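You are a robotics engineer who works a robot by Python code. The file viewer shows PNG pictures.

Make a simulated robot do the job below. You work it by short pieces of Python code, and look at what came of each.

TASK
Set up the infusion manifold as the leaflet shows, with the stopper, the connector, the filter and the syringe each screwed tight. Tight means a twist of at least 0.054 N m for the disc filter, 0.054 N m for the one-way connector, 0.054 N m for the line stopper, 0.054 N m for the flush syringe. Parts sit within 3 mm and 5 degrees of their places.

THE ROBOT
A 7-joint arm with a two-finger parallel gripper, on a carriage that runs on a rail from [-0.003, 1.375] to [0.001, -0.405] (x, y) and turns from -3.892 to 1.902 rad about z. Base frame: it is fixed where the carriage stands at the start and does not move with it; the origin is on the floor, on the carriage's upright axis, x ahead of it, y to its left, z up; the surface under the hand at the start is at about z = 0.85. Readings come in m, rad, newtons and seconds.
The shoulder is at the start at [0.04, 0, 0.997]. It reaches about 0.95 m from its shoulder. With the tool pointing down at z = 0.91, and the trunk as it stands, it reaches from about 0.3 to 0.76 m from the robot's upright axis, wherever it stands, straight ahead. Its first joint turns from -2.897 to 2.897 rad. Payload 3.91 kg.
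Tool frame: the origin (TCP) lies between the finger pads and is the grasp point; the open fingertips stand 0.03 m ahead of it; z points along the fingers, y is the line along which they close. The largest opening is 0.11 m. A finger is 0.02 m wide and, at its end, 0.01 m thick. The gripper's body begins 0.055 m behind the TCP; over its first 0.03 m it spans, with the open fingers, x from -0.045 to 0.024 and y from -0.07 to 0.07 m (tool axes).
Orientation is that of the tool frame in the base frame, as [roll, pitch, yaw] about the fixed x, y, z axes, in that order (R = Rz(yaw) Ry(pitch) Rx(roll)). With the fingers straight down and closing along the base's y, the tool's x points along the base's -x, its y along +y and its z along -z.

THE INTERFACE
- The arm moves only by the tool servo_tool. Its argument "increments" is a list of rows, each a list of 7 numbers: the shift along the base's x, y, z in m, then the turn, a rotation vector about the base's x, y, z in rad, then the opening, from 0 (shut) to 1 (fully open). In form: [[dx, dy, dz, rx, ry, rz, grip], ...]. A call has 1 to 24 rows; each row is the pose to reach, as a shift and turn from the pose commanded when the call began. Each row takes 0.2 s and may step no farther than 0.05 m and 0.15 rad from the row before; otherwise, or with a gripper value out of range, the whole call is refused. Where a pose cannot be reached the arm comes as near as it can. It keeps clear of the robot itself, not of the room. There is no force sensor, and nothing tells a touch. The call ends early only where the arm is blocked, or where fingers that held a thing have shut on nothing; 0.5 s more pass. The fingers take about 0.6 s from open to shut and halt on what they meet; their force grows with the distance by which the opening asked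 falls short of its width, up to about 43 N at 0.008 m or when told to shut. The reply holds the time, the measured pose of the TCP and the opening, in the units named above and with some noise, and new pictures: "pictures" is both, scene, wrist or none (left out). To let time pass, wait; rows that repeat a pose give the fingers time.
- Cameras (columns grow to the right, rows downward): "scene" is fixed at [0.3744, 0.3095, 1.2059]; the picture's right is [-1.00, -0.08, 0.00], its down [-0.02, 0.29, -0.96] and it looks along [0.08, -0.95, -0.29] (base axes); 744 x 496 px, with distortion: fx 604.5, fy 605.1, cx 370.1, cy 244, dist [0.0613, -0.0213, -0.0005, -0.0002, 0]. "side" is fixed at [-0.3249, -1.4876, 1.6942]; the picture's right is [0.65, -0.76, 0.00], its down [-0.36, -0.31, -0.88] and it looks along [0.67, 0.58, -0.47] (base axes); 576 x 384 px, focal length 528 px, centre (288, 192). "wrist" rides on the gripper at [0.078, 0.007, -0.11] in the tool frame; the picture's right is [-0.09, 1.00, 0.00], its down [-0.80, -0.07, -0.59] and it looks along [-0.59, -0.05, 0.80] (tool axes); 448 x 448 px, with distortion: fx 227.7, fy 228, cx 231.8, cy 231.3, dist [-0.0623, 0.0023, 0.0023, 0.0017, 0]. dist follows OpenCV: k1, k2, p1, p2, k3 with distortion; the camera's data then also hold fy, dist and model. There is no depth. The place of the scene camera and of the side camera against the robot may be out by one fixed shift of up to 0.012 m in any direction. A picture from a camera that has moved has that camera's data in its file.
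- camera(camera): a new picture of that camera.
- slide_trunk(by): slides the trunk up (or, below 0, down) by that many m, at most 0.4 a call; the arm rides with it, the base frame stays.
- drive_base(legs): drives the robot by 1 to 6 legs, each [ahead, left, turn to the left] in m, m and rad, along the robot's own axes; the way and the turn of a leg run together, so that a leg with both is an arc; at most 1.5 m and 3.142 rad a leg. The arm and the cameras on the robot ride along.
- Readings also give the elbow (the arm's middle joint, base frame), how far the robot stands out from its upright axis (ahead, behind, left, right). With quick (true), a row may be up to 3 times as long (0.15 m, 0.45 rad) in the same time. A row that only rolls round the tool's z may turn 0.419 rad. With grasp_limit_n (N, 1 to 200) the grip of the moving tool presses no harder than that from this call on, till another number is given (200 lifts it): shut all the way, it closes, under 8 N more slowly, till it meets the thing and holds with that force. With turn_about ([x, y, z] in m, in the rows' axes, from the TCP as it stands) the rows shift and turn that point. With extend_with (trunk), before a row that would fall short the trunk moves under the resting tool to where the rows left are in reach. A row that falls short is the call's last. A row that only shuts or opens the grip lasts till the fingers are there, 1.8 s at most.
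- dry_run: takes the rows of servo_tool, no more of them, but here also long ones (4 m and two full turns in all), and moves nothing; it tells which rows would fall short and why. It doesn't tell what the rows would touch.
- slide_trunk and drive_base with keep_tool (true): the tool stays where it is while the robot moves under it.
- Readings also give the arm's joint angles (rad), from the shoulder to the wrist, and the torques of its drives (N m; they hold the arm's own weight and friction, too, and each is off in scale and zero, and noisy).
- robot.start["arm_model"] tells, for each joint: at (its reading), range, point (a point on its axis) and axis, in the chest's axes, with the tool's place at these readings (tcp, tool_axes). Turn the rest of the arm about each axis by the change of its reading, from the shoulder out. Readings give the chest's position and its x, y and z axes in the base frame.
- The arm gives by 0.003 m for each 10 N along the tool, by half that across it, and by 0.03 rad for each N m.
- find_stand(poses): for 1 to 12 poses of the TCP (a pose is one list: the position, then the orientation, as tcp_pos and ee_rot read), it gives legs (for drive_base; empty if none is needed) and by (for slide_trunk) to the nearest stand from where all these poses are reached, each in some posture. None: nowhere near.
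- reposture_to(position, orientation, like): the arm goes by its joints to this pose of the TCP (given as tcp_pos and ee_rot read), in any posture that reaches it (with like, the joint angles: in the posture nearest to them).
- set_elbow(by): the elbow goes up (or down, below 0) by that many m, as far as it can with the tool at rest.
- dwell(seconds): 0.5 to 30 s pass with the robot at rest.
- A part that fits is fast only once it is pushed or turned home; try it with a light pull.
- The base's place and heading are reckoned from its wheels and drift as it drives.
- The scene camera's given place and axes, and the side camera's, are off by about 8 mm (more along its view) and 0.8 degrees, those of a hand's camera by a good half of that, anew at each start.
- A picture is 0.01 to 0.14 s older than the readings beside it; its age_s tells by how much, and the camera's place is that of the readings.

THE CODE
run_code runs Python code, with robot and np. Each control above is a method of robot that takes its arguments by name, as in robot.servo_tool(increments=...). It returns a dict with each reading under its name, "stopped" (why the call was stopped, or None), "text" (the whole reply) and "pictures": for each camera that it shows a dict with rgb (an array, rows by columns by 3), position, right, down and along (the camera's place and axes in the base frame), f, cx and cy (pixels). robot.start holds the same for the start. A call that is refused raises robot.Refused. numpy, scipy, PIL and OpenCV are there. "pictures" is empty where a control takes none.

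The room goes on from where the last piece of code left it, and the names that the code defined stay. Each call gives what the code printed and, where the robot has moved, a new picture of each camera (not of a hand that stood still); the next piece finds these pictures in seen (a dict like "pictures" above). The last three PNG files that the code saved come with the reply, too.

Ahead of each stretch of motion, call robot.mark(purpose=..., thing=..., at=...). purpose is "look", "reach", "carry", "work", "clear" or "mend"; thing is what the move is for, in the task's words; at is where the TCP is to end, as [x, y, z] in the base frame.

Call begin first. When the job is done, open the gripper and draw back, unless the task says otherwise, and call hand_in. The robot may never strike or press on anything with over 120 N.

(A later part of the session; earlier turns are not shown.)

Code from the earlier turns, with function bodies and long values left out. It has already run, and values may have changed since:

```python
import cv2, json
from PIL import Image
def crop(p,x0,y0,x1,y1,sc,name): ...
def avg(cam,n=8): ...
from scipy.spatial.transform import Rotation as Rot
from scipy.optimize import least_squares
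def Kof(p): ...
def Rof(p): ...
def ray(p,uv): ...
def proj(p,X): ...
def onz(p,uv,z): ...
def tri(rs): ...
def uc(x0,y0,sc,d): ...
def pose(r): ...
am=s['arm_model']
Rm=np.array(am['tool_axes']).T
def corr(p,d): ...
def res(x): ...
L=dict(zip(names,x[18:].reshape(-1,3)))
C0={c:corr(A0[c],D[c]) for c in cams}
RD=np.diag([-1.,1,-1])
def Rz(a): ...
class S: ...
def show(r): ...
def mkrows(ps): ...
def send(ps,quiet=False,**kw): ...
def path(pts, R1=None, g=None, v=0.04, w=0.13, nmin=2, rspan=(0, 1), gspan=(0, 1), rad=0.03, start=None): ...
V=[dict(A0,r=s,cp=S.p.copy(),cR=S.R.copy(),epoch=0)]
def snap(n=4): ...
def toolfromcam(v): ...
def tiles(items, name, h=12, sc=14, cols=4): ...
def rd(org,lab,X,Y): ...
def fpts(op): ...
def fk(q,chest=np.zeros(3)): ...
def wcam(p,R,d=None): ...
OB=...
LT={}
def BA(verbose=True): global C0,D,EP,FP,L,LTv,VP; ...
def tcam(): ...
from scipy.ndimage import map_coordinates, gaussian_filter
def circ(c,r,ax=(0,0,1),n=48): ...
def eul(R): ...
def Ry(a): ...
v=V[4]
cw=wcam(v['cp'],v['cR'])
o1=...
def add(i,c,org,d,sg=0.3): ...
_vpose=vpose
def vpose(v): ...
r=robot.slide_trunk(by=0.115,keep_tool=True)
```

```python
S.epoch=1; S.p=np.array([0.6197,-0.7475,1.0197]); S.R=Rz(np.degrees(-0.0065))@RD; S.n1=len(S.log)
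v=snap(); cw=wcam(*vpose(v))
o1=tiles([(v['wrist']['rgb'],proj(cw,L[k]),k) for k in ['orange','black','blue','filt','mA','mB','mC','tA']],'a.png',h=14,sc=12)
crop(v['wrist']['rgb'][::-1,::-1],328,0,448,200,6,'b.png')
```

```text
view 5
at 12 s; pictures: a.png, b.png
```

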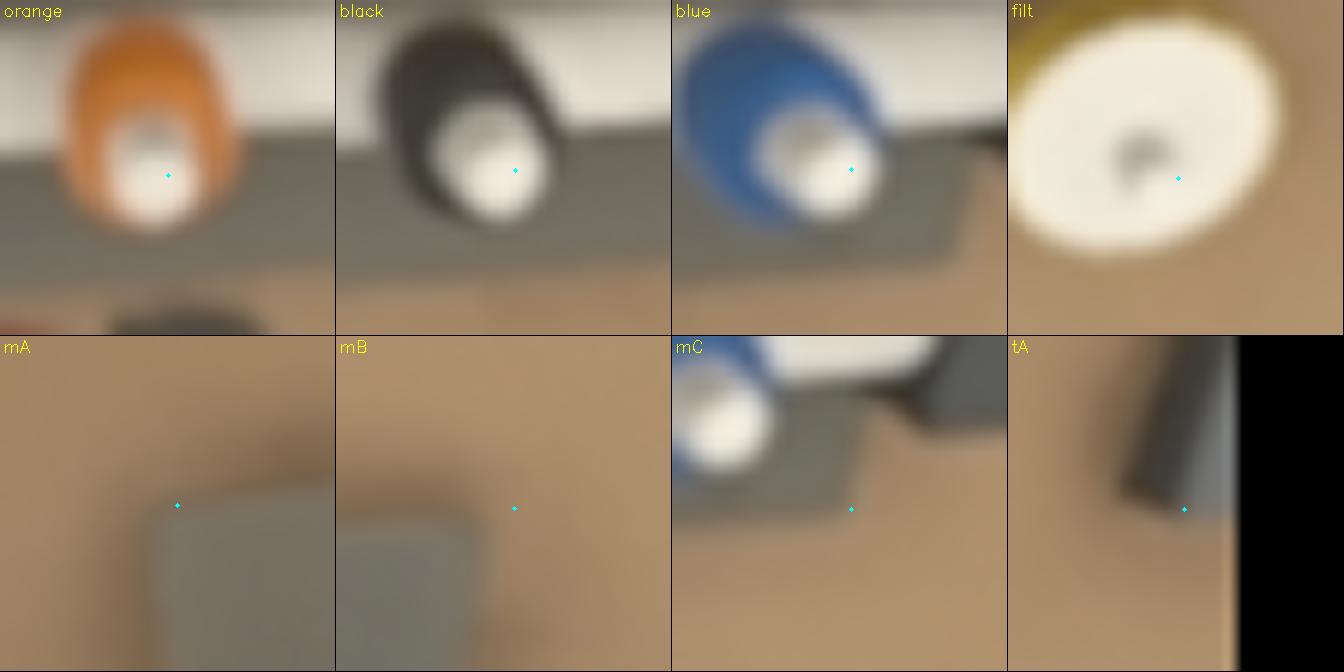

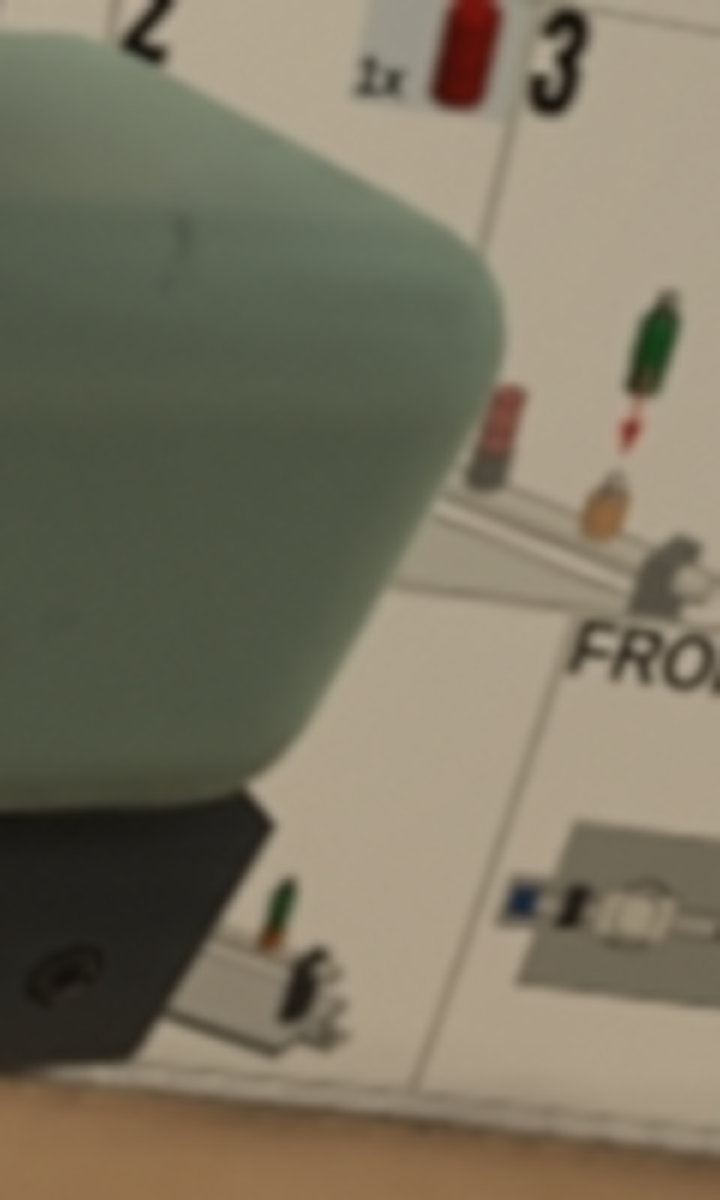

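```python
add(5,'wrist',o1,dict(orange=(154,190),black=(500,180),blue=(833,177)),0.25)
add(5,'wrist',o1,dict(filt=(1160,190),mA=(148,509),mB=(491,522),mC=(842,520),tA=(1174,521)),0.6)
OB=[o for o in OB if o[:3]!=(0,'wrist','filt')]
BA(False)
tg=L['black']+[0,0,0.0365+0.022]
robot.mark(purpose='carry',thing='line stopper',at=list(map(float,L['black']+[0,0,0.032])))
ps=path([tg],R1=Rz(130)@RD,g=0,w=0.14)
print(robot.dry_run(increments=mkrows(ps))['text'])
r=send(ps); print(r['text'])
v=snap(); cw=wcam(*vpose(v))
o1=tiles([(v['wrist']['rgb'],proj(cw,L[k]),k) for k in ['orange','black','blue','filt','mA','mB','mC']]+[(v['scene']['rgb'],proj(C0['scene'],S.p-[0,0,.0365]),'s')],'a.png',h=14,sc=12)
```

```text
cost 30.74746927740632 HE [-0.0011  0.0027 -0.0089  0.0041  0.0041  0.0031] sd [0.0004 0.0005 0.0009 0.0023 0.002  0.0022] ep [ 0.0003 -0.0022  0.0001  0.001 ] fp [-0.0002 -0.0004  0.0004]
black [ 0.6333 -0.6835  0.9179] [0.71 0.53 1.11]
blue [ 0.6329 -0.6316  0.9178] [0.76 0.69 1.1 ]
conn [ 0.5893 -0.3458  0.8927] [1.28 1.26 0.97]
cup [ 0.5907 -0.3098  0.8987] [1.37 1.31 0.95]
filt [ 0.7345 -0.644   0.8772] [1.27 1.02 1.52]
orange [ 0.6337 -0.7355  0.9179] [0.72 0.46 1.13]
stop [ 0.489  -0.3525  0.8674] [1.29 1.38 0.92]
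every row is in reach
t 16.2 stop None p [ 0.6332 -0.6852  0.9771] dp mm [-0.1 -1.7  0.7] dR [-0.0056  0.0052 -0.0013] open 0.0117
   q [0.656, 0.93, 0.415, 1.169, -0.375, 1.115, -2.499] tau [0.4, -27.88, 3.31, -7.83, 0.21, 0.17, -0.12] chest [0.0011, -0.4032, 1.1089]
time: 16.2
tcp_pos: [0.6332, -0.6852, 0.9771]
ee_rot: [3.134, -0.001, -0.874]
opening: 0.0117
joint angles: [0.656, 0.93, 0.415, 1.169, -0.375, 1.115, -2.499]
joint torques: [0.4, -27.88, 3.31, -7.83, 0.21, 0.17, -0.12]
elbow: [0.3065, -0.5886, 1.31]
joints allow a turn about the tool's z of: [6.109, -0.698]
trunk travel left (down, up): [-0.557, 0.033]
robot x, y, heading: [0.0027, -0.4021, -0.007]
stands out: [0.702, 0.209, 1.989, 0.367]
chest position: [0.0011, -0.4032, 1.1089]
chest axes: [[1.0, -0.0065, 0.0], [0.0065, 1.0, 0.0], [0.0, 0.0, 1.0]]
view 6
at 16 s; pictures: scene, wrist, side, a.png
```

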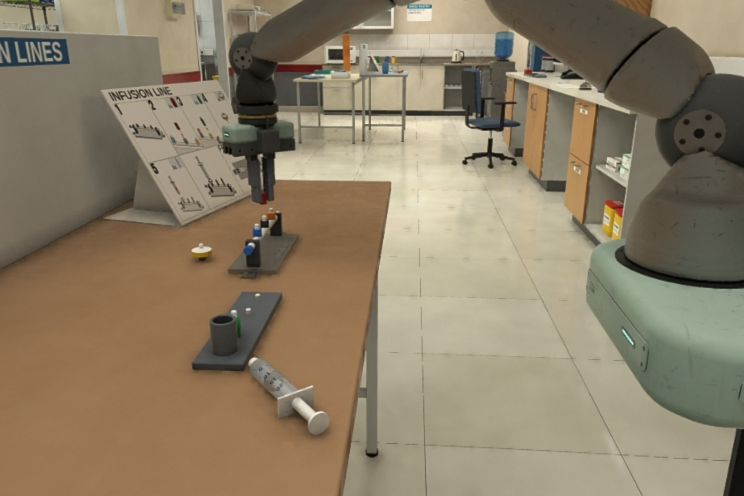

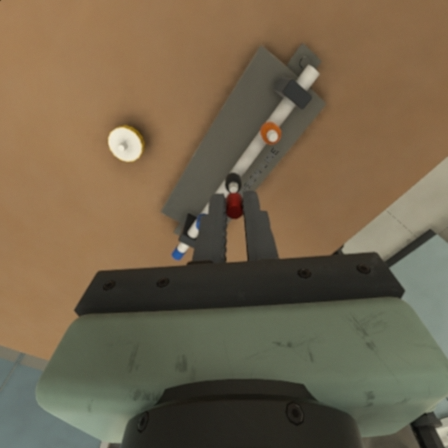

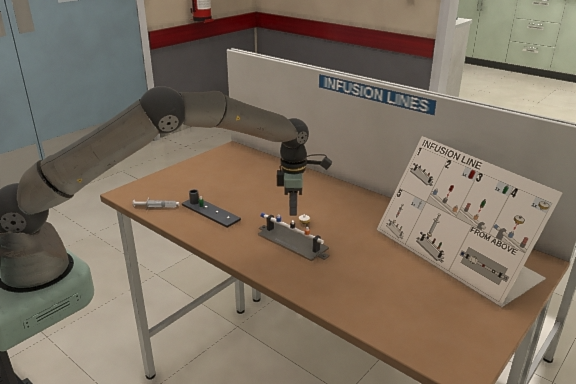

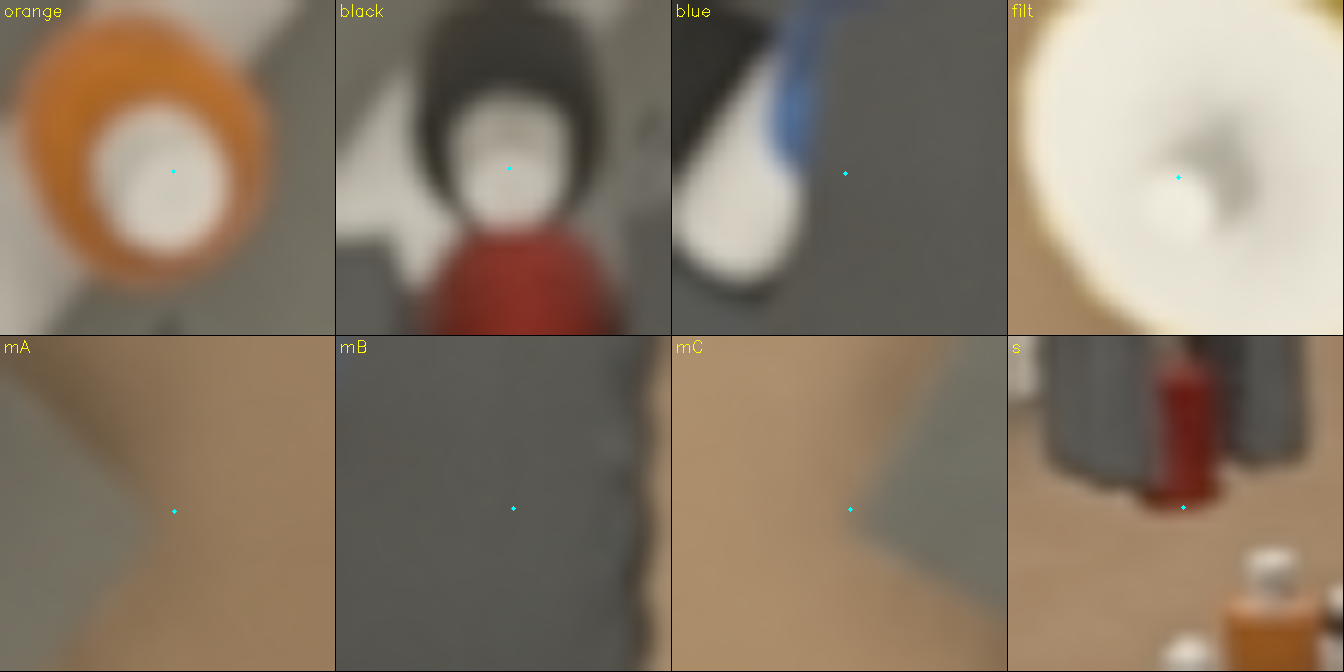

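```python
add(6,'wrist',o1,dict(orange=(170,199),black=(511,194),filt=(1178,211)),0.3)
add(6,'wrist',o1,dict(mA=(173,525),mC=(845,534)),0.5)
def vpose(v):
    p,R=_vpose(v); return 0.5*p+0.5*v['cp'],Rot.from_matrix([R,v['cR']]).mean(weights=[.8,.2]).as_matrix()
LT['sb']=(np.array([0.0005,0,0.0365]),np.array([.001,.0004,.001]))
OB.append((6,'scene','sb',rd(o1,'s',1183,502),0.3))
e=onz(tcam(),(200+(1043-700+.5)/10-.5,165+(277+.5)/10-.5),0.0365); print(e)
OB.append((6,'wrist','sb',tuple(proj(tcam(),e-[0.006,0,0])),0.3))
BA()
p,R=VP[6]; sb=p+R@LTv['sb']; print('tool',p,Rot.from_matrix(R@S.R.T).as_rotvec(),'sb',sb,'port-sb',L['black']-sb, R.T@(L['black']-sb))
```

```text
[0.0062 0.0004 0.0365]
0 scene stop(-0.1,0.1) blue(0.3,-0.4) black(0.0,0.0) orange(-0.1,-0.2) filt(0.0,-0.0) conn(0.2,0.1) peg1(0.2,-0.0) peg2(0.2,-0.1) tA(0.1,-0.2) tB(-0.3,0.4) tC(-0.4,0.1) tD(-0.0,-0.1) cup(0.4,0.0) pl(-0.1,0.0) mA(0.2,0.2) mB(-0.8,0.6) mC(-0.4,0.2) f(0.5,-0.3) f(-0.5,-0.0) f(0.3,-0.2)
0 side stop(-0.1,0.0) blue(0.0,0.1) black(-0.1,0.2) orange(0.0,-0.2) filt(-0.1,-0.1) conn(-0.0,-0.1) peg1(0.2,0.1) peg2(0.1,0.2) peg3(0.1,-0.0) tA(0.2,-0.6) tB(-0.4,-0.1) tC(-0.4,-0.7) cup(-0.2,0.1) pl(0.3,-0.3) tip(0.2,-0.2) mA(0.3,0.1) mB(-0.6,-0.0) f(-0.4,0.2) f(0.1,-0.3) f(-0.0,0.1)
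0 wrist stop(-0.2,0.1) conn(0.0,0.3) cup(0.0,0.0) peg1(0.3,-0.3) peg3(0.2,-0.4) tB(-0.5,0.1) tC(0.0,-0.0) tD(-0.0,0.7) blue(-0.3,0.2) black(-0.0,0.2) orange(0.0,-0.2) pl(-0.0,-0.5) tip(0.0,-0.2) mA(-1.1,-0.2) mB(0.1,0.1) mC(0.2,0.5) f(0.2,0.0) f(-0.2,1.5) f(-0.3,-0.2) f(-0.2,0.0)
1 wrist stop(0.3,-0.3) peg1(0.2,0.2) peg3(0.0,0.1) tB(-0.2,0.6) mB(-0.5,0.7) blue(0.1,-0.2) f(0.3,-0.3) f(-0.2,0.0)
1 scene f(-0.6,0.1) f(-1.0,0.2) f(-0.2,-0.2)
1 side f(0.3,0.3) f(0.5,-0.1)
2 wrist stop(-0.2,0.2)
4 wrist peg1(-0.1,0.0) peg2(0.1,0.1) peg3(-0.0,0.0) conn(0.0,0.0) cup(0.0,0.2) tA(0.4,-0.1) tB(0.0,-0.3) tC(-0.3,-0.2) tD(0.0,-0.2) mB(-0.4,-0.1) mC(0.1,-0.2)
5 wrist orange(0.0,-0.1) black(0.0,0.0) blue(0.1,0.0) filt(0.3,0.1) mA(-0.3,0.3) mB(0.2,-0.1) mC(0.0,-0.1) tA(-0.3,-0.2)
6 wrist orange(0.0,-0.0) black(-0.1,-0.2) filt(0.0,-0.0) mA(-0.2,0.2) mC(0.2,-0.2) sb(-0.1,0.0)
6 scene sb(-0.1,0.1)
cost 34.69167975942308 HE [-0.0012  0.0028 -0.0096  0.005   0.0046  0.0032] sd [0.0004 0.0004 0.0007 0.002  0.0018 0.002 ] ep [-0.     -0.0021  0.0003  0.0012] fp [-0.0001 -0.001   0.0006]
black [ 0.6325 -0.6831  0.9187] [0.3  0.34 0.66]
blue [ 0.6322 -0.6312  0.9186] [0.4  0.48 0.67]
conn [ 0.5886 -0.3456  0.8932] [1.1  1.07 0.81]
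cup [ 0.59   -0.3096  0.8993] [1.2  1.12 0.8 ]
filt [ 0.7336 -0.6431  0.8782] [0.57 0.69 1.15]
orange [ 0.633  -0.735   0.9187] [0.31 0.31 0.67]
stop [ 0.4883 -0.3523  0.868 ] [1.13 1.21 0.77]
sb [0.0007 0.0003 0.0359]
tool [ 0.6332 -0.6845  0.9764] [-0.0046  0.0031 -0.002 ] sb [ 0.6332 -0.6854  0.9404] port-sb [-0.0007  0.0023 -0.0218] [-0.0022 -0.0011  0.0218]
at 16 s; pictures: none, as the robot has not moved
```

```python
from scipy.optimize import minimize
def samp(im,uv): return np.stack([map_coordinates(im[...,c],[uv[:,1],uv[:,0]],order=1,mode='nearest') for c in range(3)],1)
def track(X,i0,i1,rad=0.006,guess=None):
    c0=wcam(*VP[i0]); c1=wcam(*(guess or vpose(V[i1]))); g=np.linspace(-rad,rad,25)
    G=np.array([[a,b,0] for a in g for b in g if a*a+b*b<=rad*rad])+X
    a=samp(V[i0]['wrist']['rgb'],proj(c0,G)); a=a-a.mean(0); a/=np.linalg.norm(a); u1=proj(c1,G); im=V[i1]['wrist']['rgb']
    def f(d):
        b=samp(im,u1+d); b=b-b.mean(0); return -(a*b).sum()/(np.linalg.norm(b)+1e-9)
    d0=min(([x,y] for x in range(-4,5) for y in range(-4,5)),key=f)
    so=minimize(f,d0,method='Nelder-Mead',options=dict(initial_simplex=np.array(d0)+[[0,0],[.5,0],[0,.5]],xatol=.01))
    return proj(c1,X)+so.x,-so.fun
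def locate(i0,i1,Xs,rad=0.006):
    obs=[(X,*track(X,i0,i1,rad)) for X in Xs]; print('ncc',[round(o[2],3) for o in obs]); obs=[o for o in obs if o[2]>0.9]
    p,R=vpose(V[i1])
    def f(x):
        c=wcam(p+x[:3],Rot.from_rotvec(x[3:]).as_matrix()@R)
        return np.r_[np.ravel([(proj(c,X)-uv)/0.15 for X,uv,_ in obs]),x[:3]/0.0007,x[3:]/0.002]
    so=least_squares(f,np.zeros(6),x_scale=0.001); VP[i1]=(p+so.x[:3],Rot.from_rotvec(so.x[3:]).as_matrix()@R)
    print('res px',np.round(so.fun[:-6]*.15,2),'tool',VP[i1][0],'vs cmd',np.round((VP[i1][0]-V[i1]['cp'])*1e3,2),Rot.from_matrix(VP[i1][1]@V[i1]['cR'].T).as_rotvec()); return VP[i1]
L['mD']=L['mA']+L['mC']-L['mB']
r=send(path([S.p+[-0.0006,0.0021,-0.019]],v=0.012))
v=snap(); p,R=locate(6,7,[L[k] for k in('orange','filt','mA','mC','mD')])
sb=p+R@LTv['sb']; print('port-sb',L['black']-sb)
o1=tiles([(v['wrist']['rgb'],(235,200),'w',[]),(v['scene']['rgb'],proj(C0['scene'],sb),'s',[]),(v['side']['rgb'],proj(C0['side'],sb),'d',[])],'a.png',h=22,sc=11,cols=3)
```

```text
t 17.3 stop None p [ 0.6309 -0.6817  0.9582] dp mm [-1.8 -0.3  0.8] dR [-0.0059  0.0024 -0.0033] open 0.0117
   q [0.653, 0.949, 0.408, 1.187, -0.382, 1.079, -2.491] tau [-0.09, -27.59, 3.2, -8.22, 0.14, 0.23, -0.08] chest [0.001, -0.4032, 1.1089]
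view 7
ncc [np.float64(0.991), np.float64(0.99), np.float64(0.961), np.float64(0.99), np.float64(0.977)]
res px [ 0.07  0.05 -0.17 -0.24  0.17 -0.29  0.1   0.05 -0.16  0.37] tool [ 0.6324 -0.6822  0.9573] vs cmd [-0.33 -0.78 -0.07] [-0.0035  0.0025 -0.0017]
port-sb [ 0.0001 -0.     -0.0027]
at 17 s; pictures: scene, wrist, side, a.png
```

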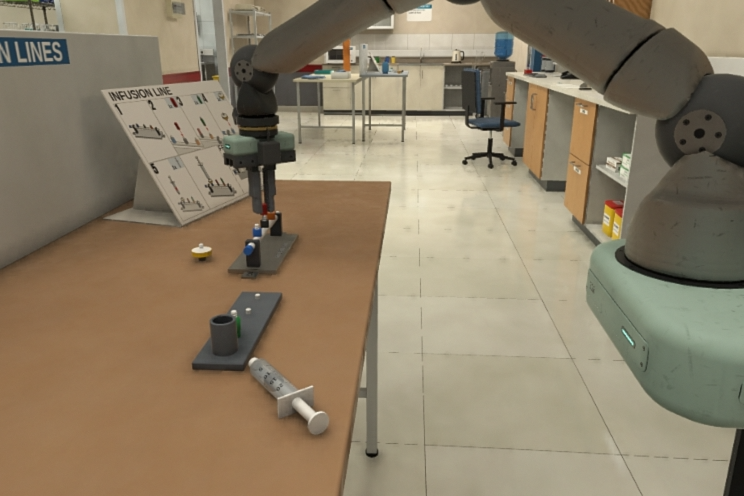

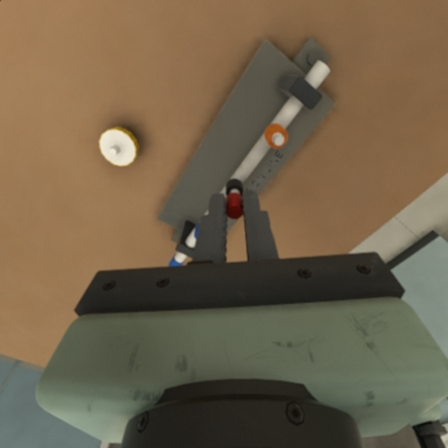

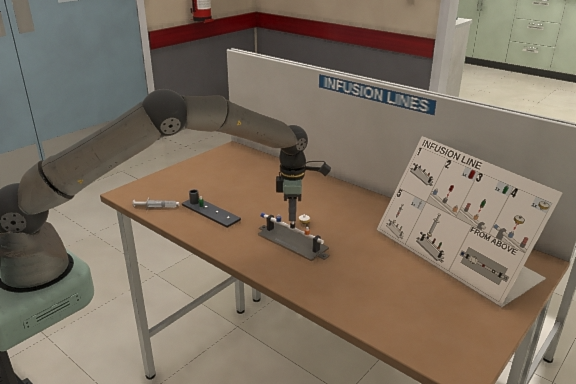

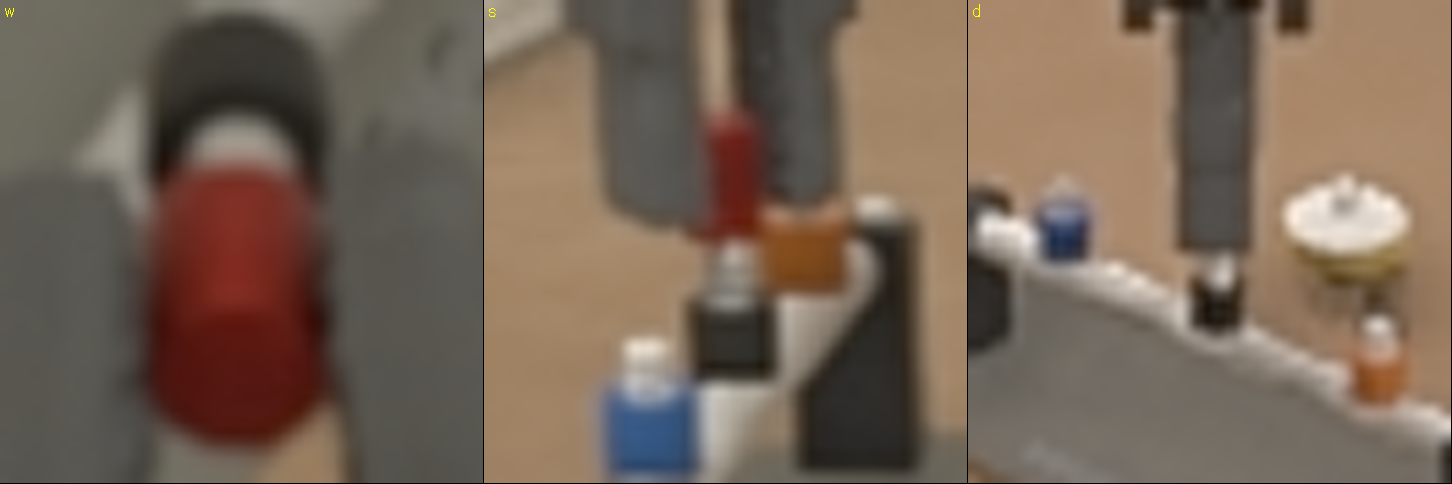

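```python
def look(ref,lm,part,port,h=22,sc=11):
    v=snap(); i=len(V)-1; p,R=locate(ref,i,[L[k] for k in lm])
    sb=p+R@LTv[part]; print('part-port mm',np.round((sb-L[port])*1e3,2))
    return tiles([(v['wrist']['rgb'],(235,200),'w',[]),(v['scene']['rgb'],proj(C0['scene'],L[port]),'s',[]),(v['side']['rgb'],proj(C0['side'],L[port]),'d',[])],'a.png',h=h,sc=sc,cols=3)
robot.mark(purpose='work',thing='line stopper',at=list(map(float,S.p-[0,0,0.009])))
r=send(path([S.p+[0,0,-0.0080]],v=0.004))
o1=look(7,('orange','filt','mA','mC','mD'),'sb','black')
```

```text
t 18.3 stop None p [ 0.6311 -0.6825  0.953 ] dp mm [-1.6 -1.1  3.6] dR [-0.0041  0.0065  0.0007] open 0.0117
   q [0.651, 0.958, 0.407, 1.185, -0.386, 1.073, -2.494] tau [-0.36, -22.2, 3.42, -6.52, 0.25, -0.56, -0.11] chest [-0.0002, -0.4037, 1.1103]
view 8
ncc [np.float64(0.991), np.float64(0.986), np.float64(0.976), np.float64(0.995), np.float64(0.994)]
res px [ 0.14 -0.07  0.04  0.11  0.1   0.14 -0.21 -0.16 -0.14 -0.03] tool [ 0.6321 -0.6827  0.9526] vs cmd [-0.61 -1.24  3.29] [-0.0037  0.0026 -0.0014]
part-port mm [-0.37 -0.43 -1.94]
at 18 s; pictures: scene, wrist, side, a.png
```

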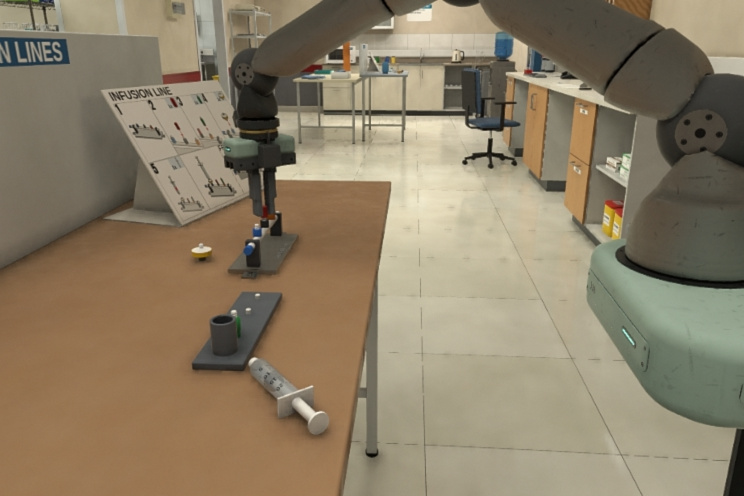

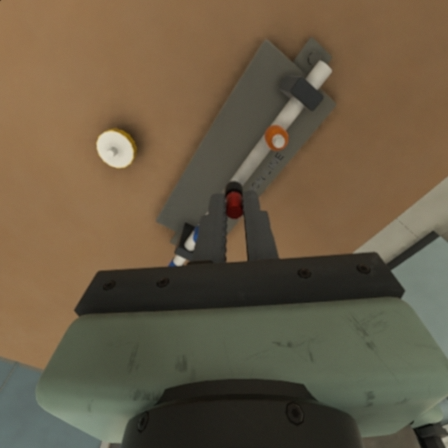

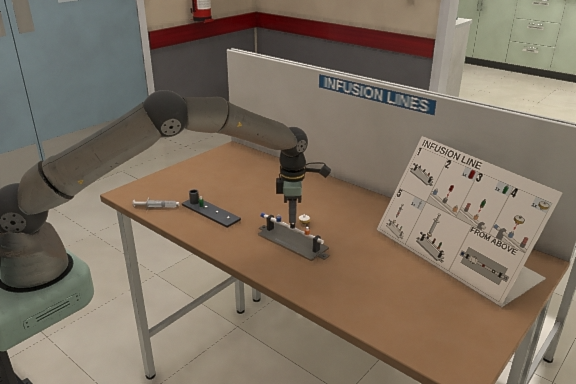

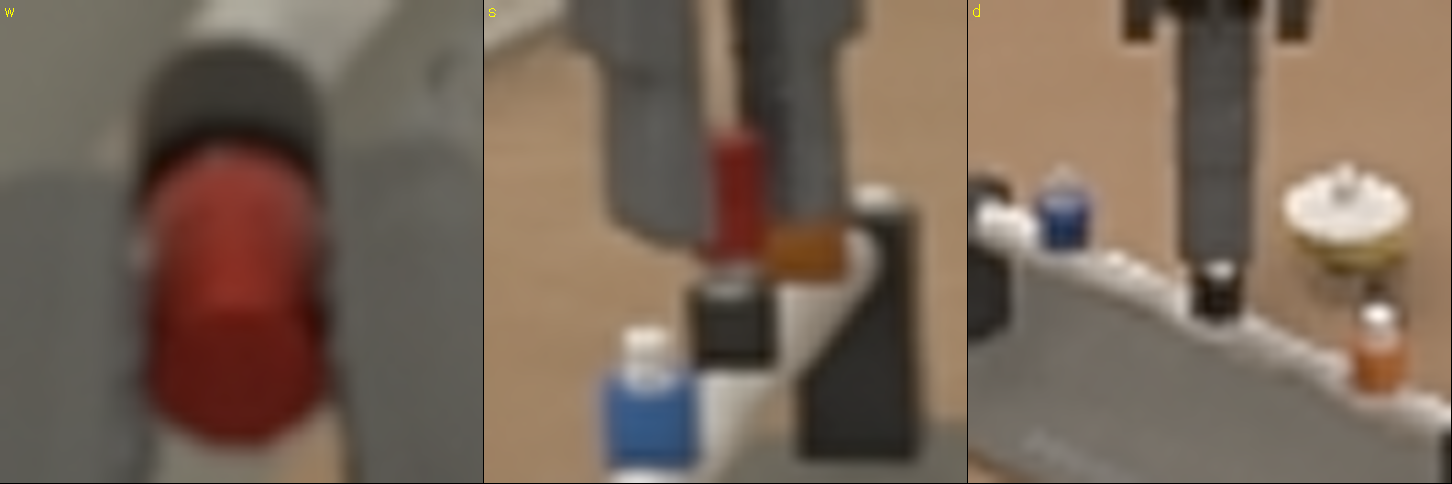

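```python
def screw(deg,dz,pt,step=15,g=0.0):
    n=int(np.ceil(abs(deg)/step)); c=S.p+S.R@pt; out=[]
    for t in np.arange(1,n+1)/n:
        R=Rz(-deg*t)@S.R; out.append((c+np.array(dz if np.ndim(dz) else [0,0,dz])*t-R@pt,R,g))
    return out
pt=np.array([0.0006,0.0001,0.036])
r=send(screw(90,0.0,pt))
v=snap(); VP[9]=vpose(v)
o1=tiles([(v['wrist']['rgb'],(235,200),'w',[]),(v['scene']['rgb'],proj(C0['scene'],L['black']),'s',[]),(v['side']['rgb'],proj(C0['side'],L['black']),'d',[])],'a.png',h=22,sc=11,cols=3)
```

```text
t 19.9 stop None p [ 0.631  -0.6829  0.9525] dp mm [-2.6 -1.2  3.1] dR [-0.0008  0.0019  0.0045] open 0.0117
   q [0.476, 0.925, 0.077, 1.183, -0.073, 1.037, -1.101] tau [-0.37, -24.24, 0.78, -7.71, 0.31, -0.32, -0.14] chest [-0.0, -0.4037, 1.1101]
view 9
at 20 s; pictures: scene, wrist, side, a.png
```

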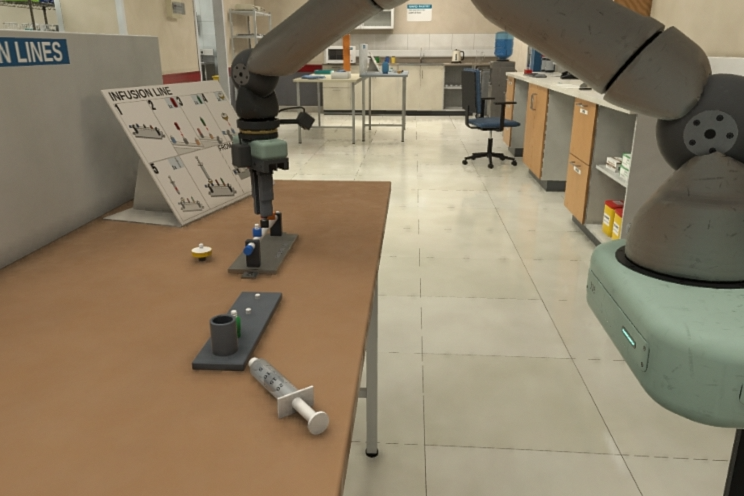

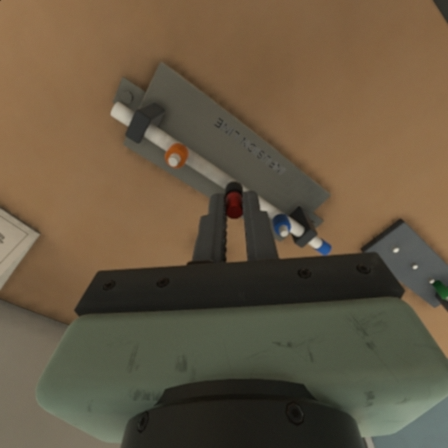

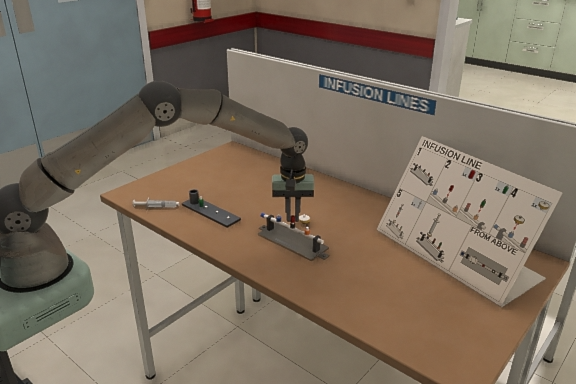

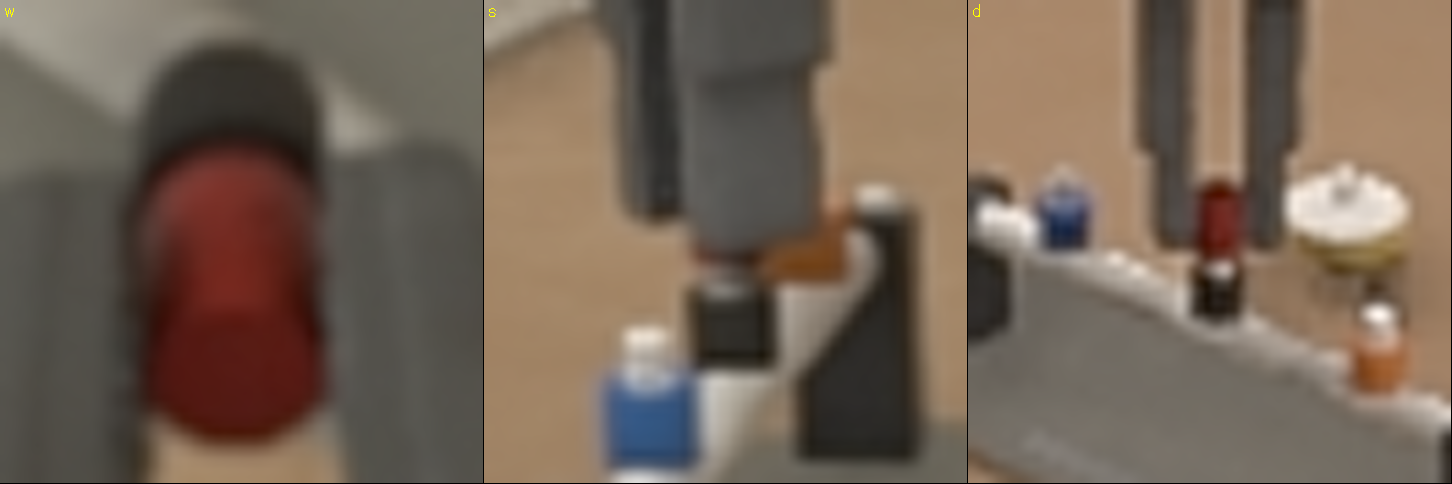

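```python
def chain(q):
    R=np.eye(3);t=np.zeros(3);ax=[];pts=[]
    for i in range(7):
        a=np.array(am['axis'][i]);a/=np.linalg.norm(a);pt=np.array(am['point'][i])
        ax.append(R@a);pts.append(R@pt+t)
        Ri=Rot.from_rotvec(a*(q[i]-am['at'][i])).as_matrix(); t=t+R@(pt-Ri@pt);R=R@Ri
    return np.array(ax),np.array(pts),R@np.array(am['tcp'])+t,R@Rm
def greg(q):
    ax,pts,tcp,R=chain(q); cols=[]
    for X,n in ((pts[3],3),(pts[5],5),(tcp,7),(tcp+R[:,0]*0.1,7)):
        cols.append([ax[i]@np.cross(X-pts[i],[0,0,9.81]) if i<n else 0 for i in range(7)])
    return np.c_[np.array(cols).T,np.eye(7)]
FREE=[V[i]['r'] for i in range(8)]
def gfit():
    global GP
    W=1/np.array([.25,.25,.15,.25,.05,.06,.025])
    A=np.vstack([greg(r['joint angles'])*W[:,None] for r in FREE]); b=np.concatenate([np.array(r['joint torques'])*W for r in FREE])
    A=np.vstack([A,np.r_[0,0,1,1,np.zeros(7)]*5]); b=np.r_[b,0.5*5]
    GP=np.linalg.lstsq(A,b,rcond=None)[0]; print(GP,((A@GP-b)[:-1].reshape(-1,7)/W).std(0))
gfit()
def force(r,pt=(0,0,.036)):
    q=r['joint angles']; ax,pts,tcp,R=chain(q); d=np.array(r['joint torques'])-greg(q)@GP; X=tcp+R@np.array(pt)
    J=np.array([np.r_[np.cross(ax[i],X-pts[i]),-ax[i][2]] for i in range(7)]); W=1/np.array([.25,.25,.15,.25,.06,.07,.025])
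    f=np.linalg.lstsq(J*W[:,None],d*W,rcond=None)[0]; return np.round(f,3)
for i in range(5,10): print(i,force(V[i]['r']))
v=V[9]; cw=wcam(*vpose(v))
o1=tiles([(v['wrist']['rgb'],proj(cw,L[k]),k) for k in ['orange','blue','mA','mB','peg1','peg2','peg3','tB']],'a.png',h=14,sc=12)
def enh(ids,name,c=(235,205),h=16,sc=12):
    o=[]
    for i in ids:
        t=V[i]['wrist']['rgb'][c[1]-h:c[1]+h,c[0]-h:c[0]+h,0]; t=t/gaussian_filter(t,1.5)
        o.append(np.clip((cv2.resize(t,None,fx=sc,fy=sc,interpolation=cv2.INTER_CUBIC)-1)*1200+128,0,255))
    Image.fromarray(np.hstack(o).astype(np.uint8)).save(name)
enh([7,8,9],'b.png')
```

```text
[ 3.7729  1.7684  0.4462  0.054   0.305  -1.5863  0.2746 -0.9561  0.2222  0.2545 -0.1276] [0.2484 0.2993 0.0765 0.2389 0.0326 0.0596 0.0248]
5 [-0.302  0.158  0.864 -0.004]
6 [ 0.105  0.041 -0.197  0.008]
7 [ 0.124 -0.059 -0.459  0.039]
8 [ 3.524 -0.11  -9.475  0.007]
9 [ 2.658 -0.618 -6.444 -0.008]
at 20 s; pictures: a.png, b.png
```

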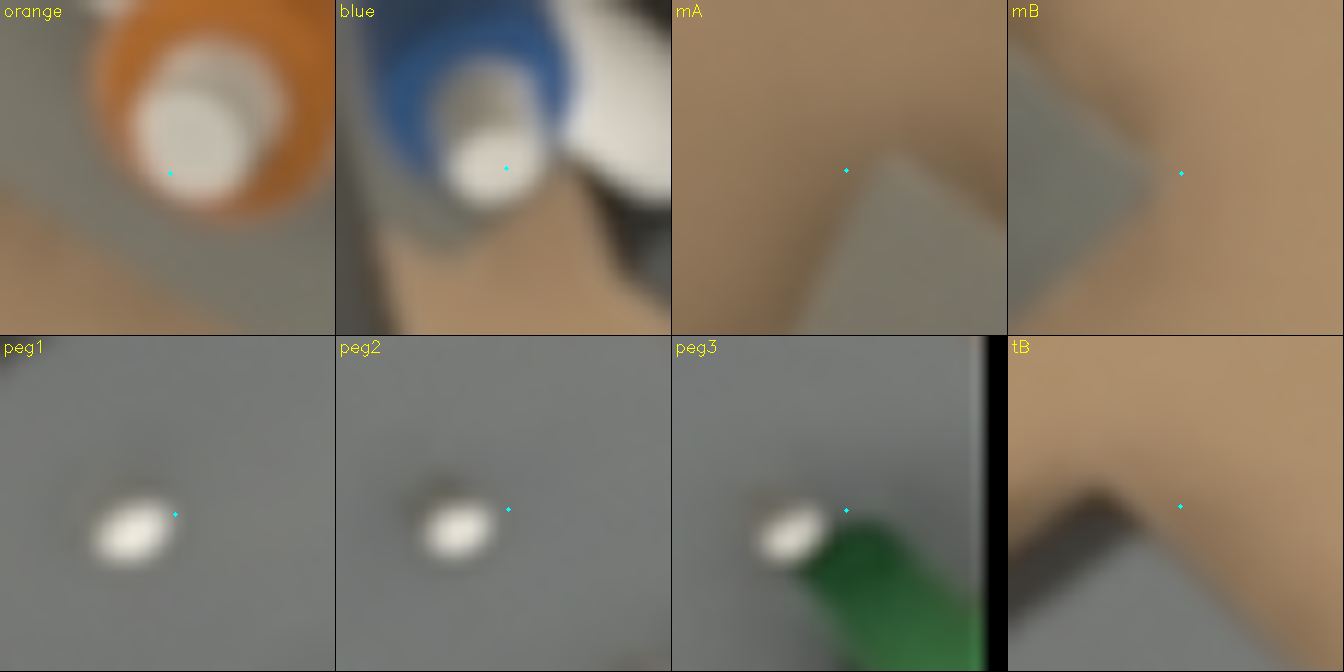

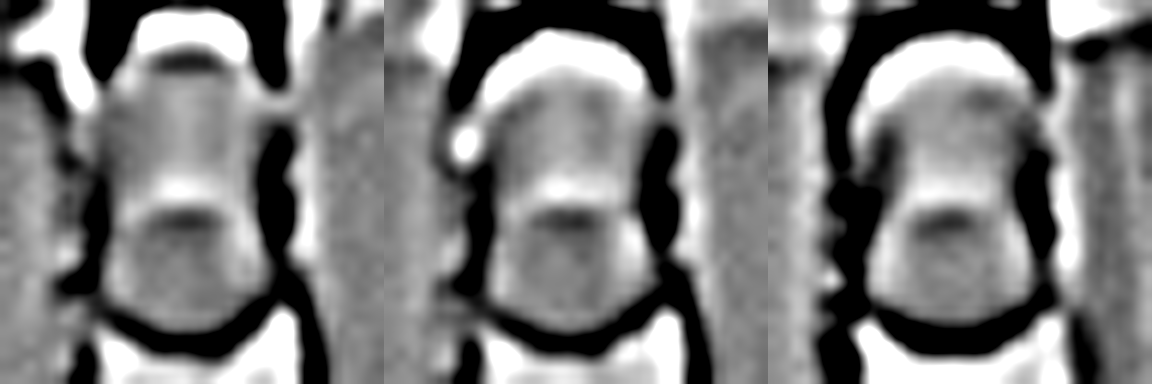

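```python
add(9,'wrist',o1,dict(orange=(191,146),blue=(495,167),peg1=(133,531),peg2=(459,529),peg3=(793,533)),0.3)
add(9,'wrist',o1,dict(mA=(886,140),mB=(1162,187),tB=(1141,530)),0.5)
def vpose(v):
    p,R=_vpose(v); f=force(v['r'])[:3]; c=v['cp']-(f*[.00015,.00015,.00035] if abs(f[2])>1.5 else 0)
    return 0.5*p+0.5*c,Rot.from_matrix([R,v['cR']]).mean(weights=[.8,.2]).as_matrix()
for k in range(3):
    r=send(screw(45,[-0.0004 if k==0 else 0,0,-0.0002],pt)); f=force(r); print('F,T',f)
    if f[3]>0.08: break
v=snap()
o1=tiles([(v['wrist']['rgb'],(235,200),'w',[]),(v['scene']['rgb'],proj(C0['scene'],L['black']),'s',[]),(v['side']['rgb'],proj(C0['side'],L['black']),'d',[])],'a.png',h=22,sc=11,cols=3)
```

```text
t 20.8 stop None p [ 0.6312 -0.6834  0.952 ] dp mm [-2.  -1.3  2.8] dR [0.0008 0.0029 0.0017] open 0.0117
   q [0.386, 0.929, -0.091, 1.18, 0.084, 1.04, -0.407] tau [-0.39, -26.52, -0.46, -8.12, 0.33, -0.29, -0.13] chest [0.0001, -0.4038, 1.1101]
F,T [ 2.398 -0.754 -3.269  0.   ]
t 21.8 stop None p [ 0.6313 -0.6836  0.9497] dp mm [-1.6 -1.1  0.7] dR [0.0019 0.0008 0.0051] open 0.0117
   q [0.298, 0.941, -0.257, 1.182, 0.239, 1.049, 0.288] tau [-0.38, -24.88, -1.43, -6.56, 0.35, 0.13, -0.14] chest [0.0002, -0.4038, 1.1101]
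F,T [ 0.782 -0.079 -5.216 -0.008]
t 22.7 stop None p [ 0.6316 -0.6842  0.9515] dp mm [-0.9 -1.6  2.7] dR [-0.0011 -0.0015  0.0065] open 0.0117
   q [0.213, 0.96, -0.419, 1.192, 0.391, 1.065, 0.988] tau [-1.12, -26.47, -1.95, -6.98, 0.59, 0.32, -0.12] chest [0.0005, -0.4037, 1.1093]
F,T [ 0.713  1.299 -2.549  0.009]
view 10
at 23 s; pictures: scene, wrist, side, a.png
```

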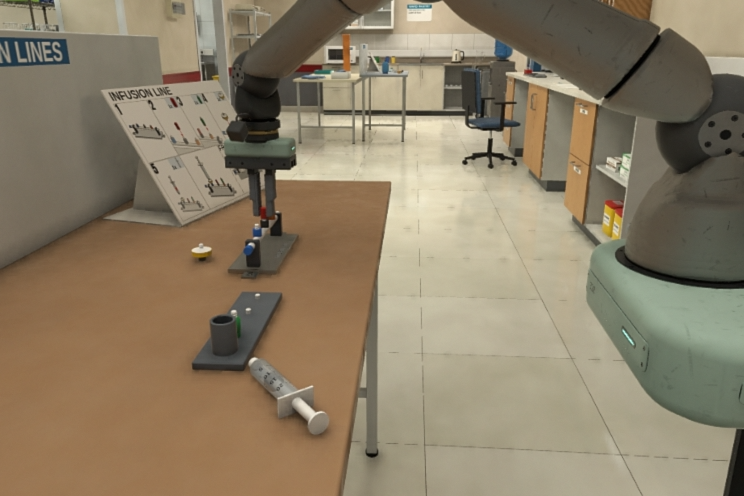

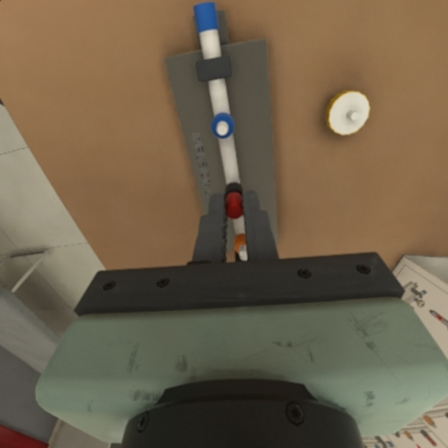

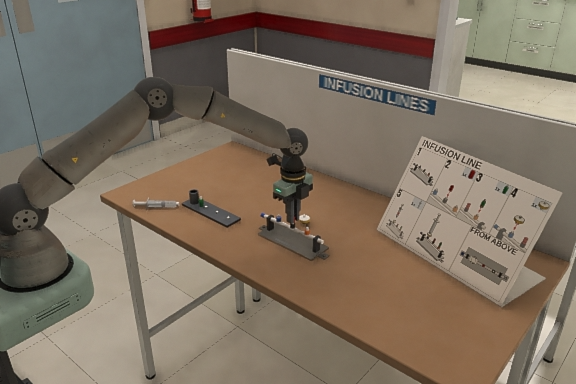

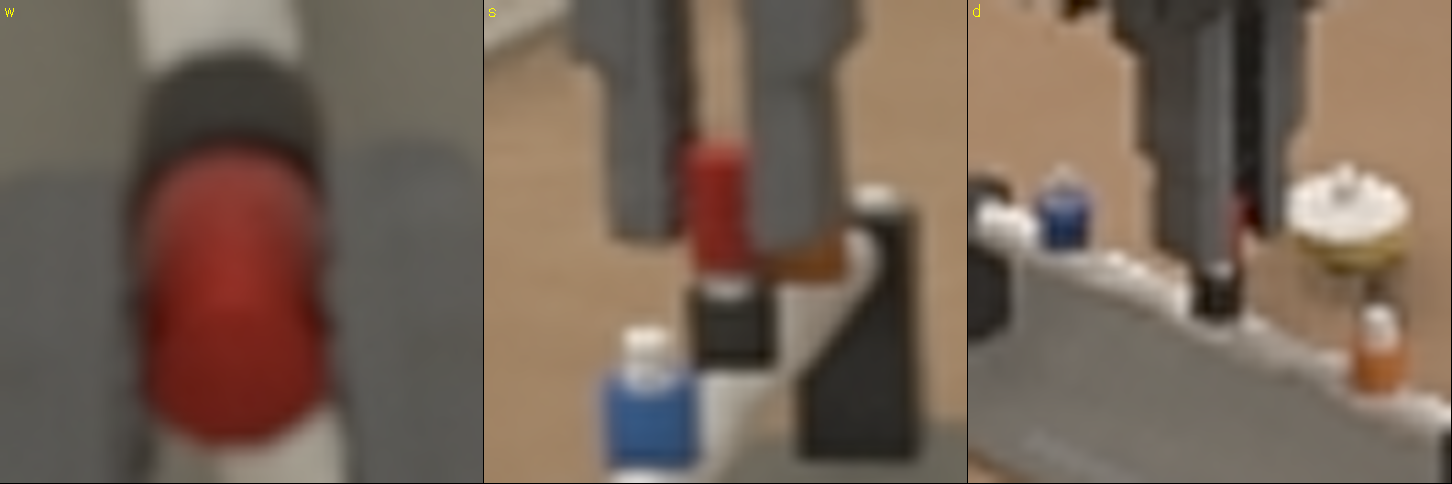

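```python
def tri3(port,name='a.png',h=22,sc=11,wc=(235,200)):
    v=V[-1]; X=L[port] if isinstance(port,str) else port
    return tiles([(v['wrist']['rgb'],wc,'w',[]),(v['scene']['rgb'],proj(C0['scene'],X),'s',[]),(v['side']['rgb'],proj(C0['side'],X),'d',[])],name,h=h,sc=sc,cols=3)
for k in range(4):
    r=send(screw(30,-0.0002,pt)); f=force(r); print(225+30*(k+1),'F,T',f,r.get("joints allow a turn about the tool's z of"))
    if f[3]>0.07 or r['stopped']: break
v=snap(); o1=tri3('black')
```

```text
t 23.5 stop None p [ 0.6312 -0.684   0.9512] dp mm [-1.  -1.6  2.6] dR [-0.0016 -0.0057 -0.0029] open 0.0117
   q [0.159, 0.981, -0.524, 1.196, 0.492, 1.08, 1.464] tau [-0.64, -24.49, -2.44, -6.28, 0.44, 0.62, -0.08] chest [0.0004, -0.4036, 1.1094]
255 F,T [-0.526  1.443 -4.8    0.045] [1.745, -5.061]
t 24.2 stop None p [ 0.6316 -0.6831  0.95  ] dp mm [-0.4 -1.   1.6] dR [-0.0083 -0.0072  0.0037] open 0.0117
   q [0.106, 1.004, -0.625, 1.204, 0.583, 1.098, 1.932] tau [-1.03, -24.28, -3.06, -5.62, 0.47, 0.45, -0.12] chest [0.0004, -0.4036, 1.1094]
285 F,T [-0.044  1.273 -5.417  0.007] [1.222, -5.585]
t 24.9 stop None p [ 0.6316 -0.6828  0.9497] dp mm [-0.4 -1.   1.5] dR [-0.0081 -0.0053  0.0082] open 0.0117
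   q [0.063, 1.033, -0.717, 1.203, 0.67, 1.129, 2.409] tau [-1.0, -25.41, -4.0, -5.78, 0.46, 0.56, -0.14] chest [0.0005, -0.4037, 1.1093]
315 F,T [-0.439  1.561 -3.365 -0.009] [0.698, -6.283]
t 25.6 stop None p [ 0.6312 -0.6837  0.9491] dp mm [-1.  -2.2  1.1] dR [-0.0066 -0.0015  0.0019] open 0.0117
   q [0.024, 1.068, -0.806, 1.199, 0.754, 1.164, 2.901] tau [-1.11, -24.44, -4.14, -5.11, 0.47, 0.74, -0.13] chest [0.0003, -0.4036, 1.1094]
345 F,T [-0.837  2.105 -4.673  0.003] [0.175, -6.283]
view 11
at 26 s; pictures: scene, wrist, side, a.png
```

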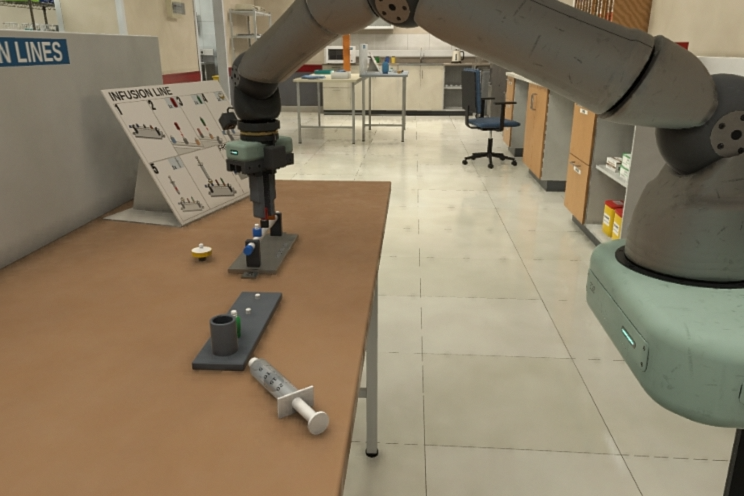

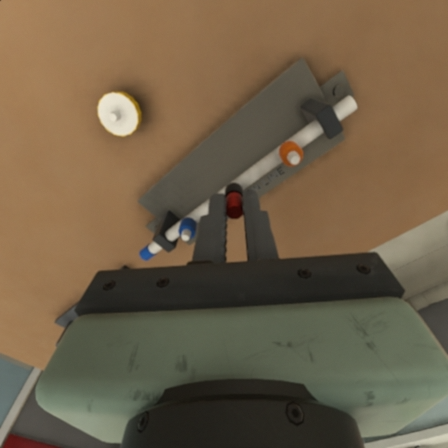

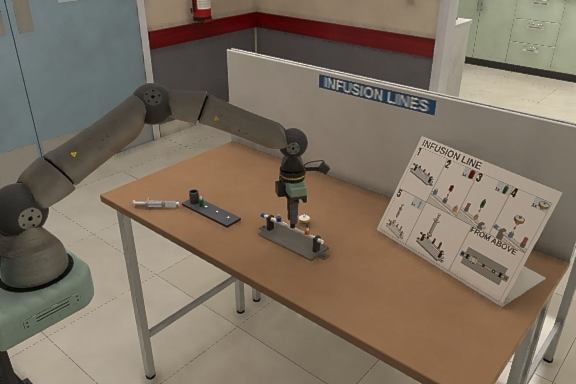

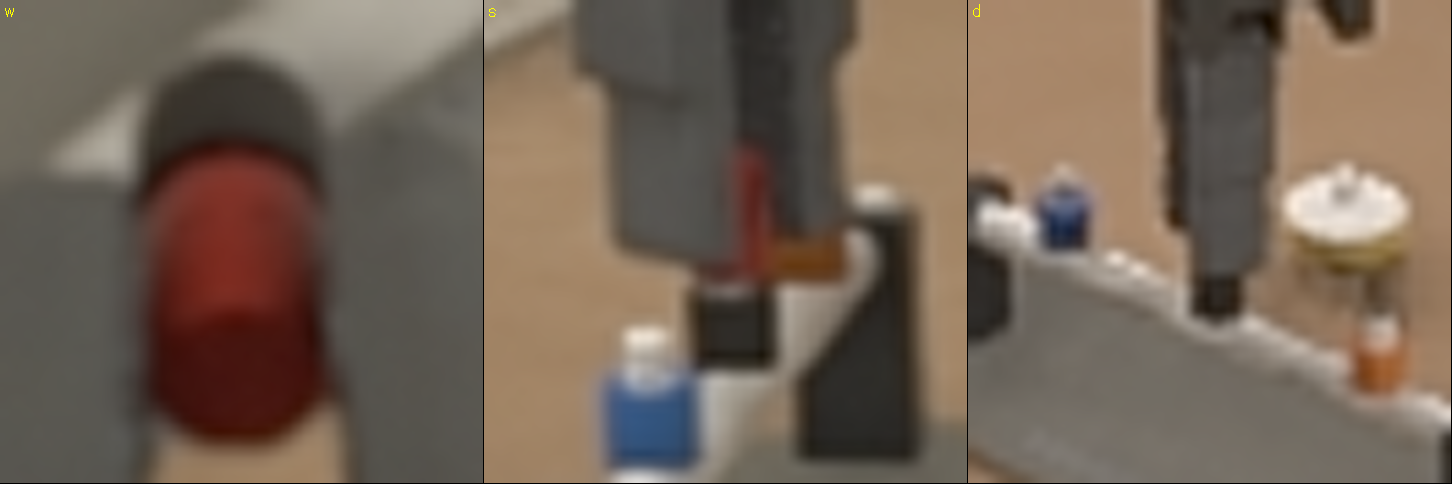

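```python
r=send([(S.p+[0.0002,-0.0004,0.0014],S.R,0.0),(S.p+[0.0002,-0.0004,0.0014],S.R,0.022)]); print(force(r)); FREE.append(r)
v=snap()
r=send(screw(-255,0,pt,step=22,g=0.022)); print(force(r)); FREE.append(r)
v=snap(); o1=tri3('black')
p,R=vpose(v); print(R.T@(L['black']-p))
```

```text
t 26.2 stop None p [ 0.6312 -0.6832  0.9486] dp mm [-1.2 -1.3 -0.8] dR [-0.001   0.0031  0.0009] open 0.022
   q [0.028, 1.07, -0.805, 1.196, 0.754, 1.171, 2.902] tau [0.15, -27.16, -5.9, -6.37, 0.15, 0.19, -0.09] chest [0.0006, -0.4035, 1.1093]
[-0.27  -0.283 -0.639  0.035]
view 12
t 29.2 stop None p [ 0.6325 -0.6823  0.9496] dp mm [-0.9 -0.2  0.2] dR [-0.0002  0.0011  0.0025] open 0.022
   q [0.473, 0.93, 0.072, 1.185, -0.068, 1.031, -1.103] tau [-0.12, -28.61, 0.44, -8.06, 0.2, 0.26, -0.1] chest [0.0003, -0.4027, 1.1117]
[-0.053 -0.07   0.342  0.029]
view 13
[ 0.0009 -0.0006  0.031 ]
at 29 s; pictures: scene, wrist, side, a.png
```

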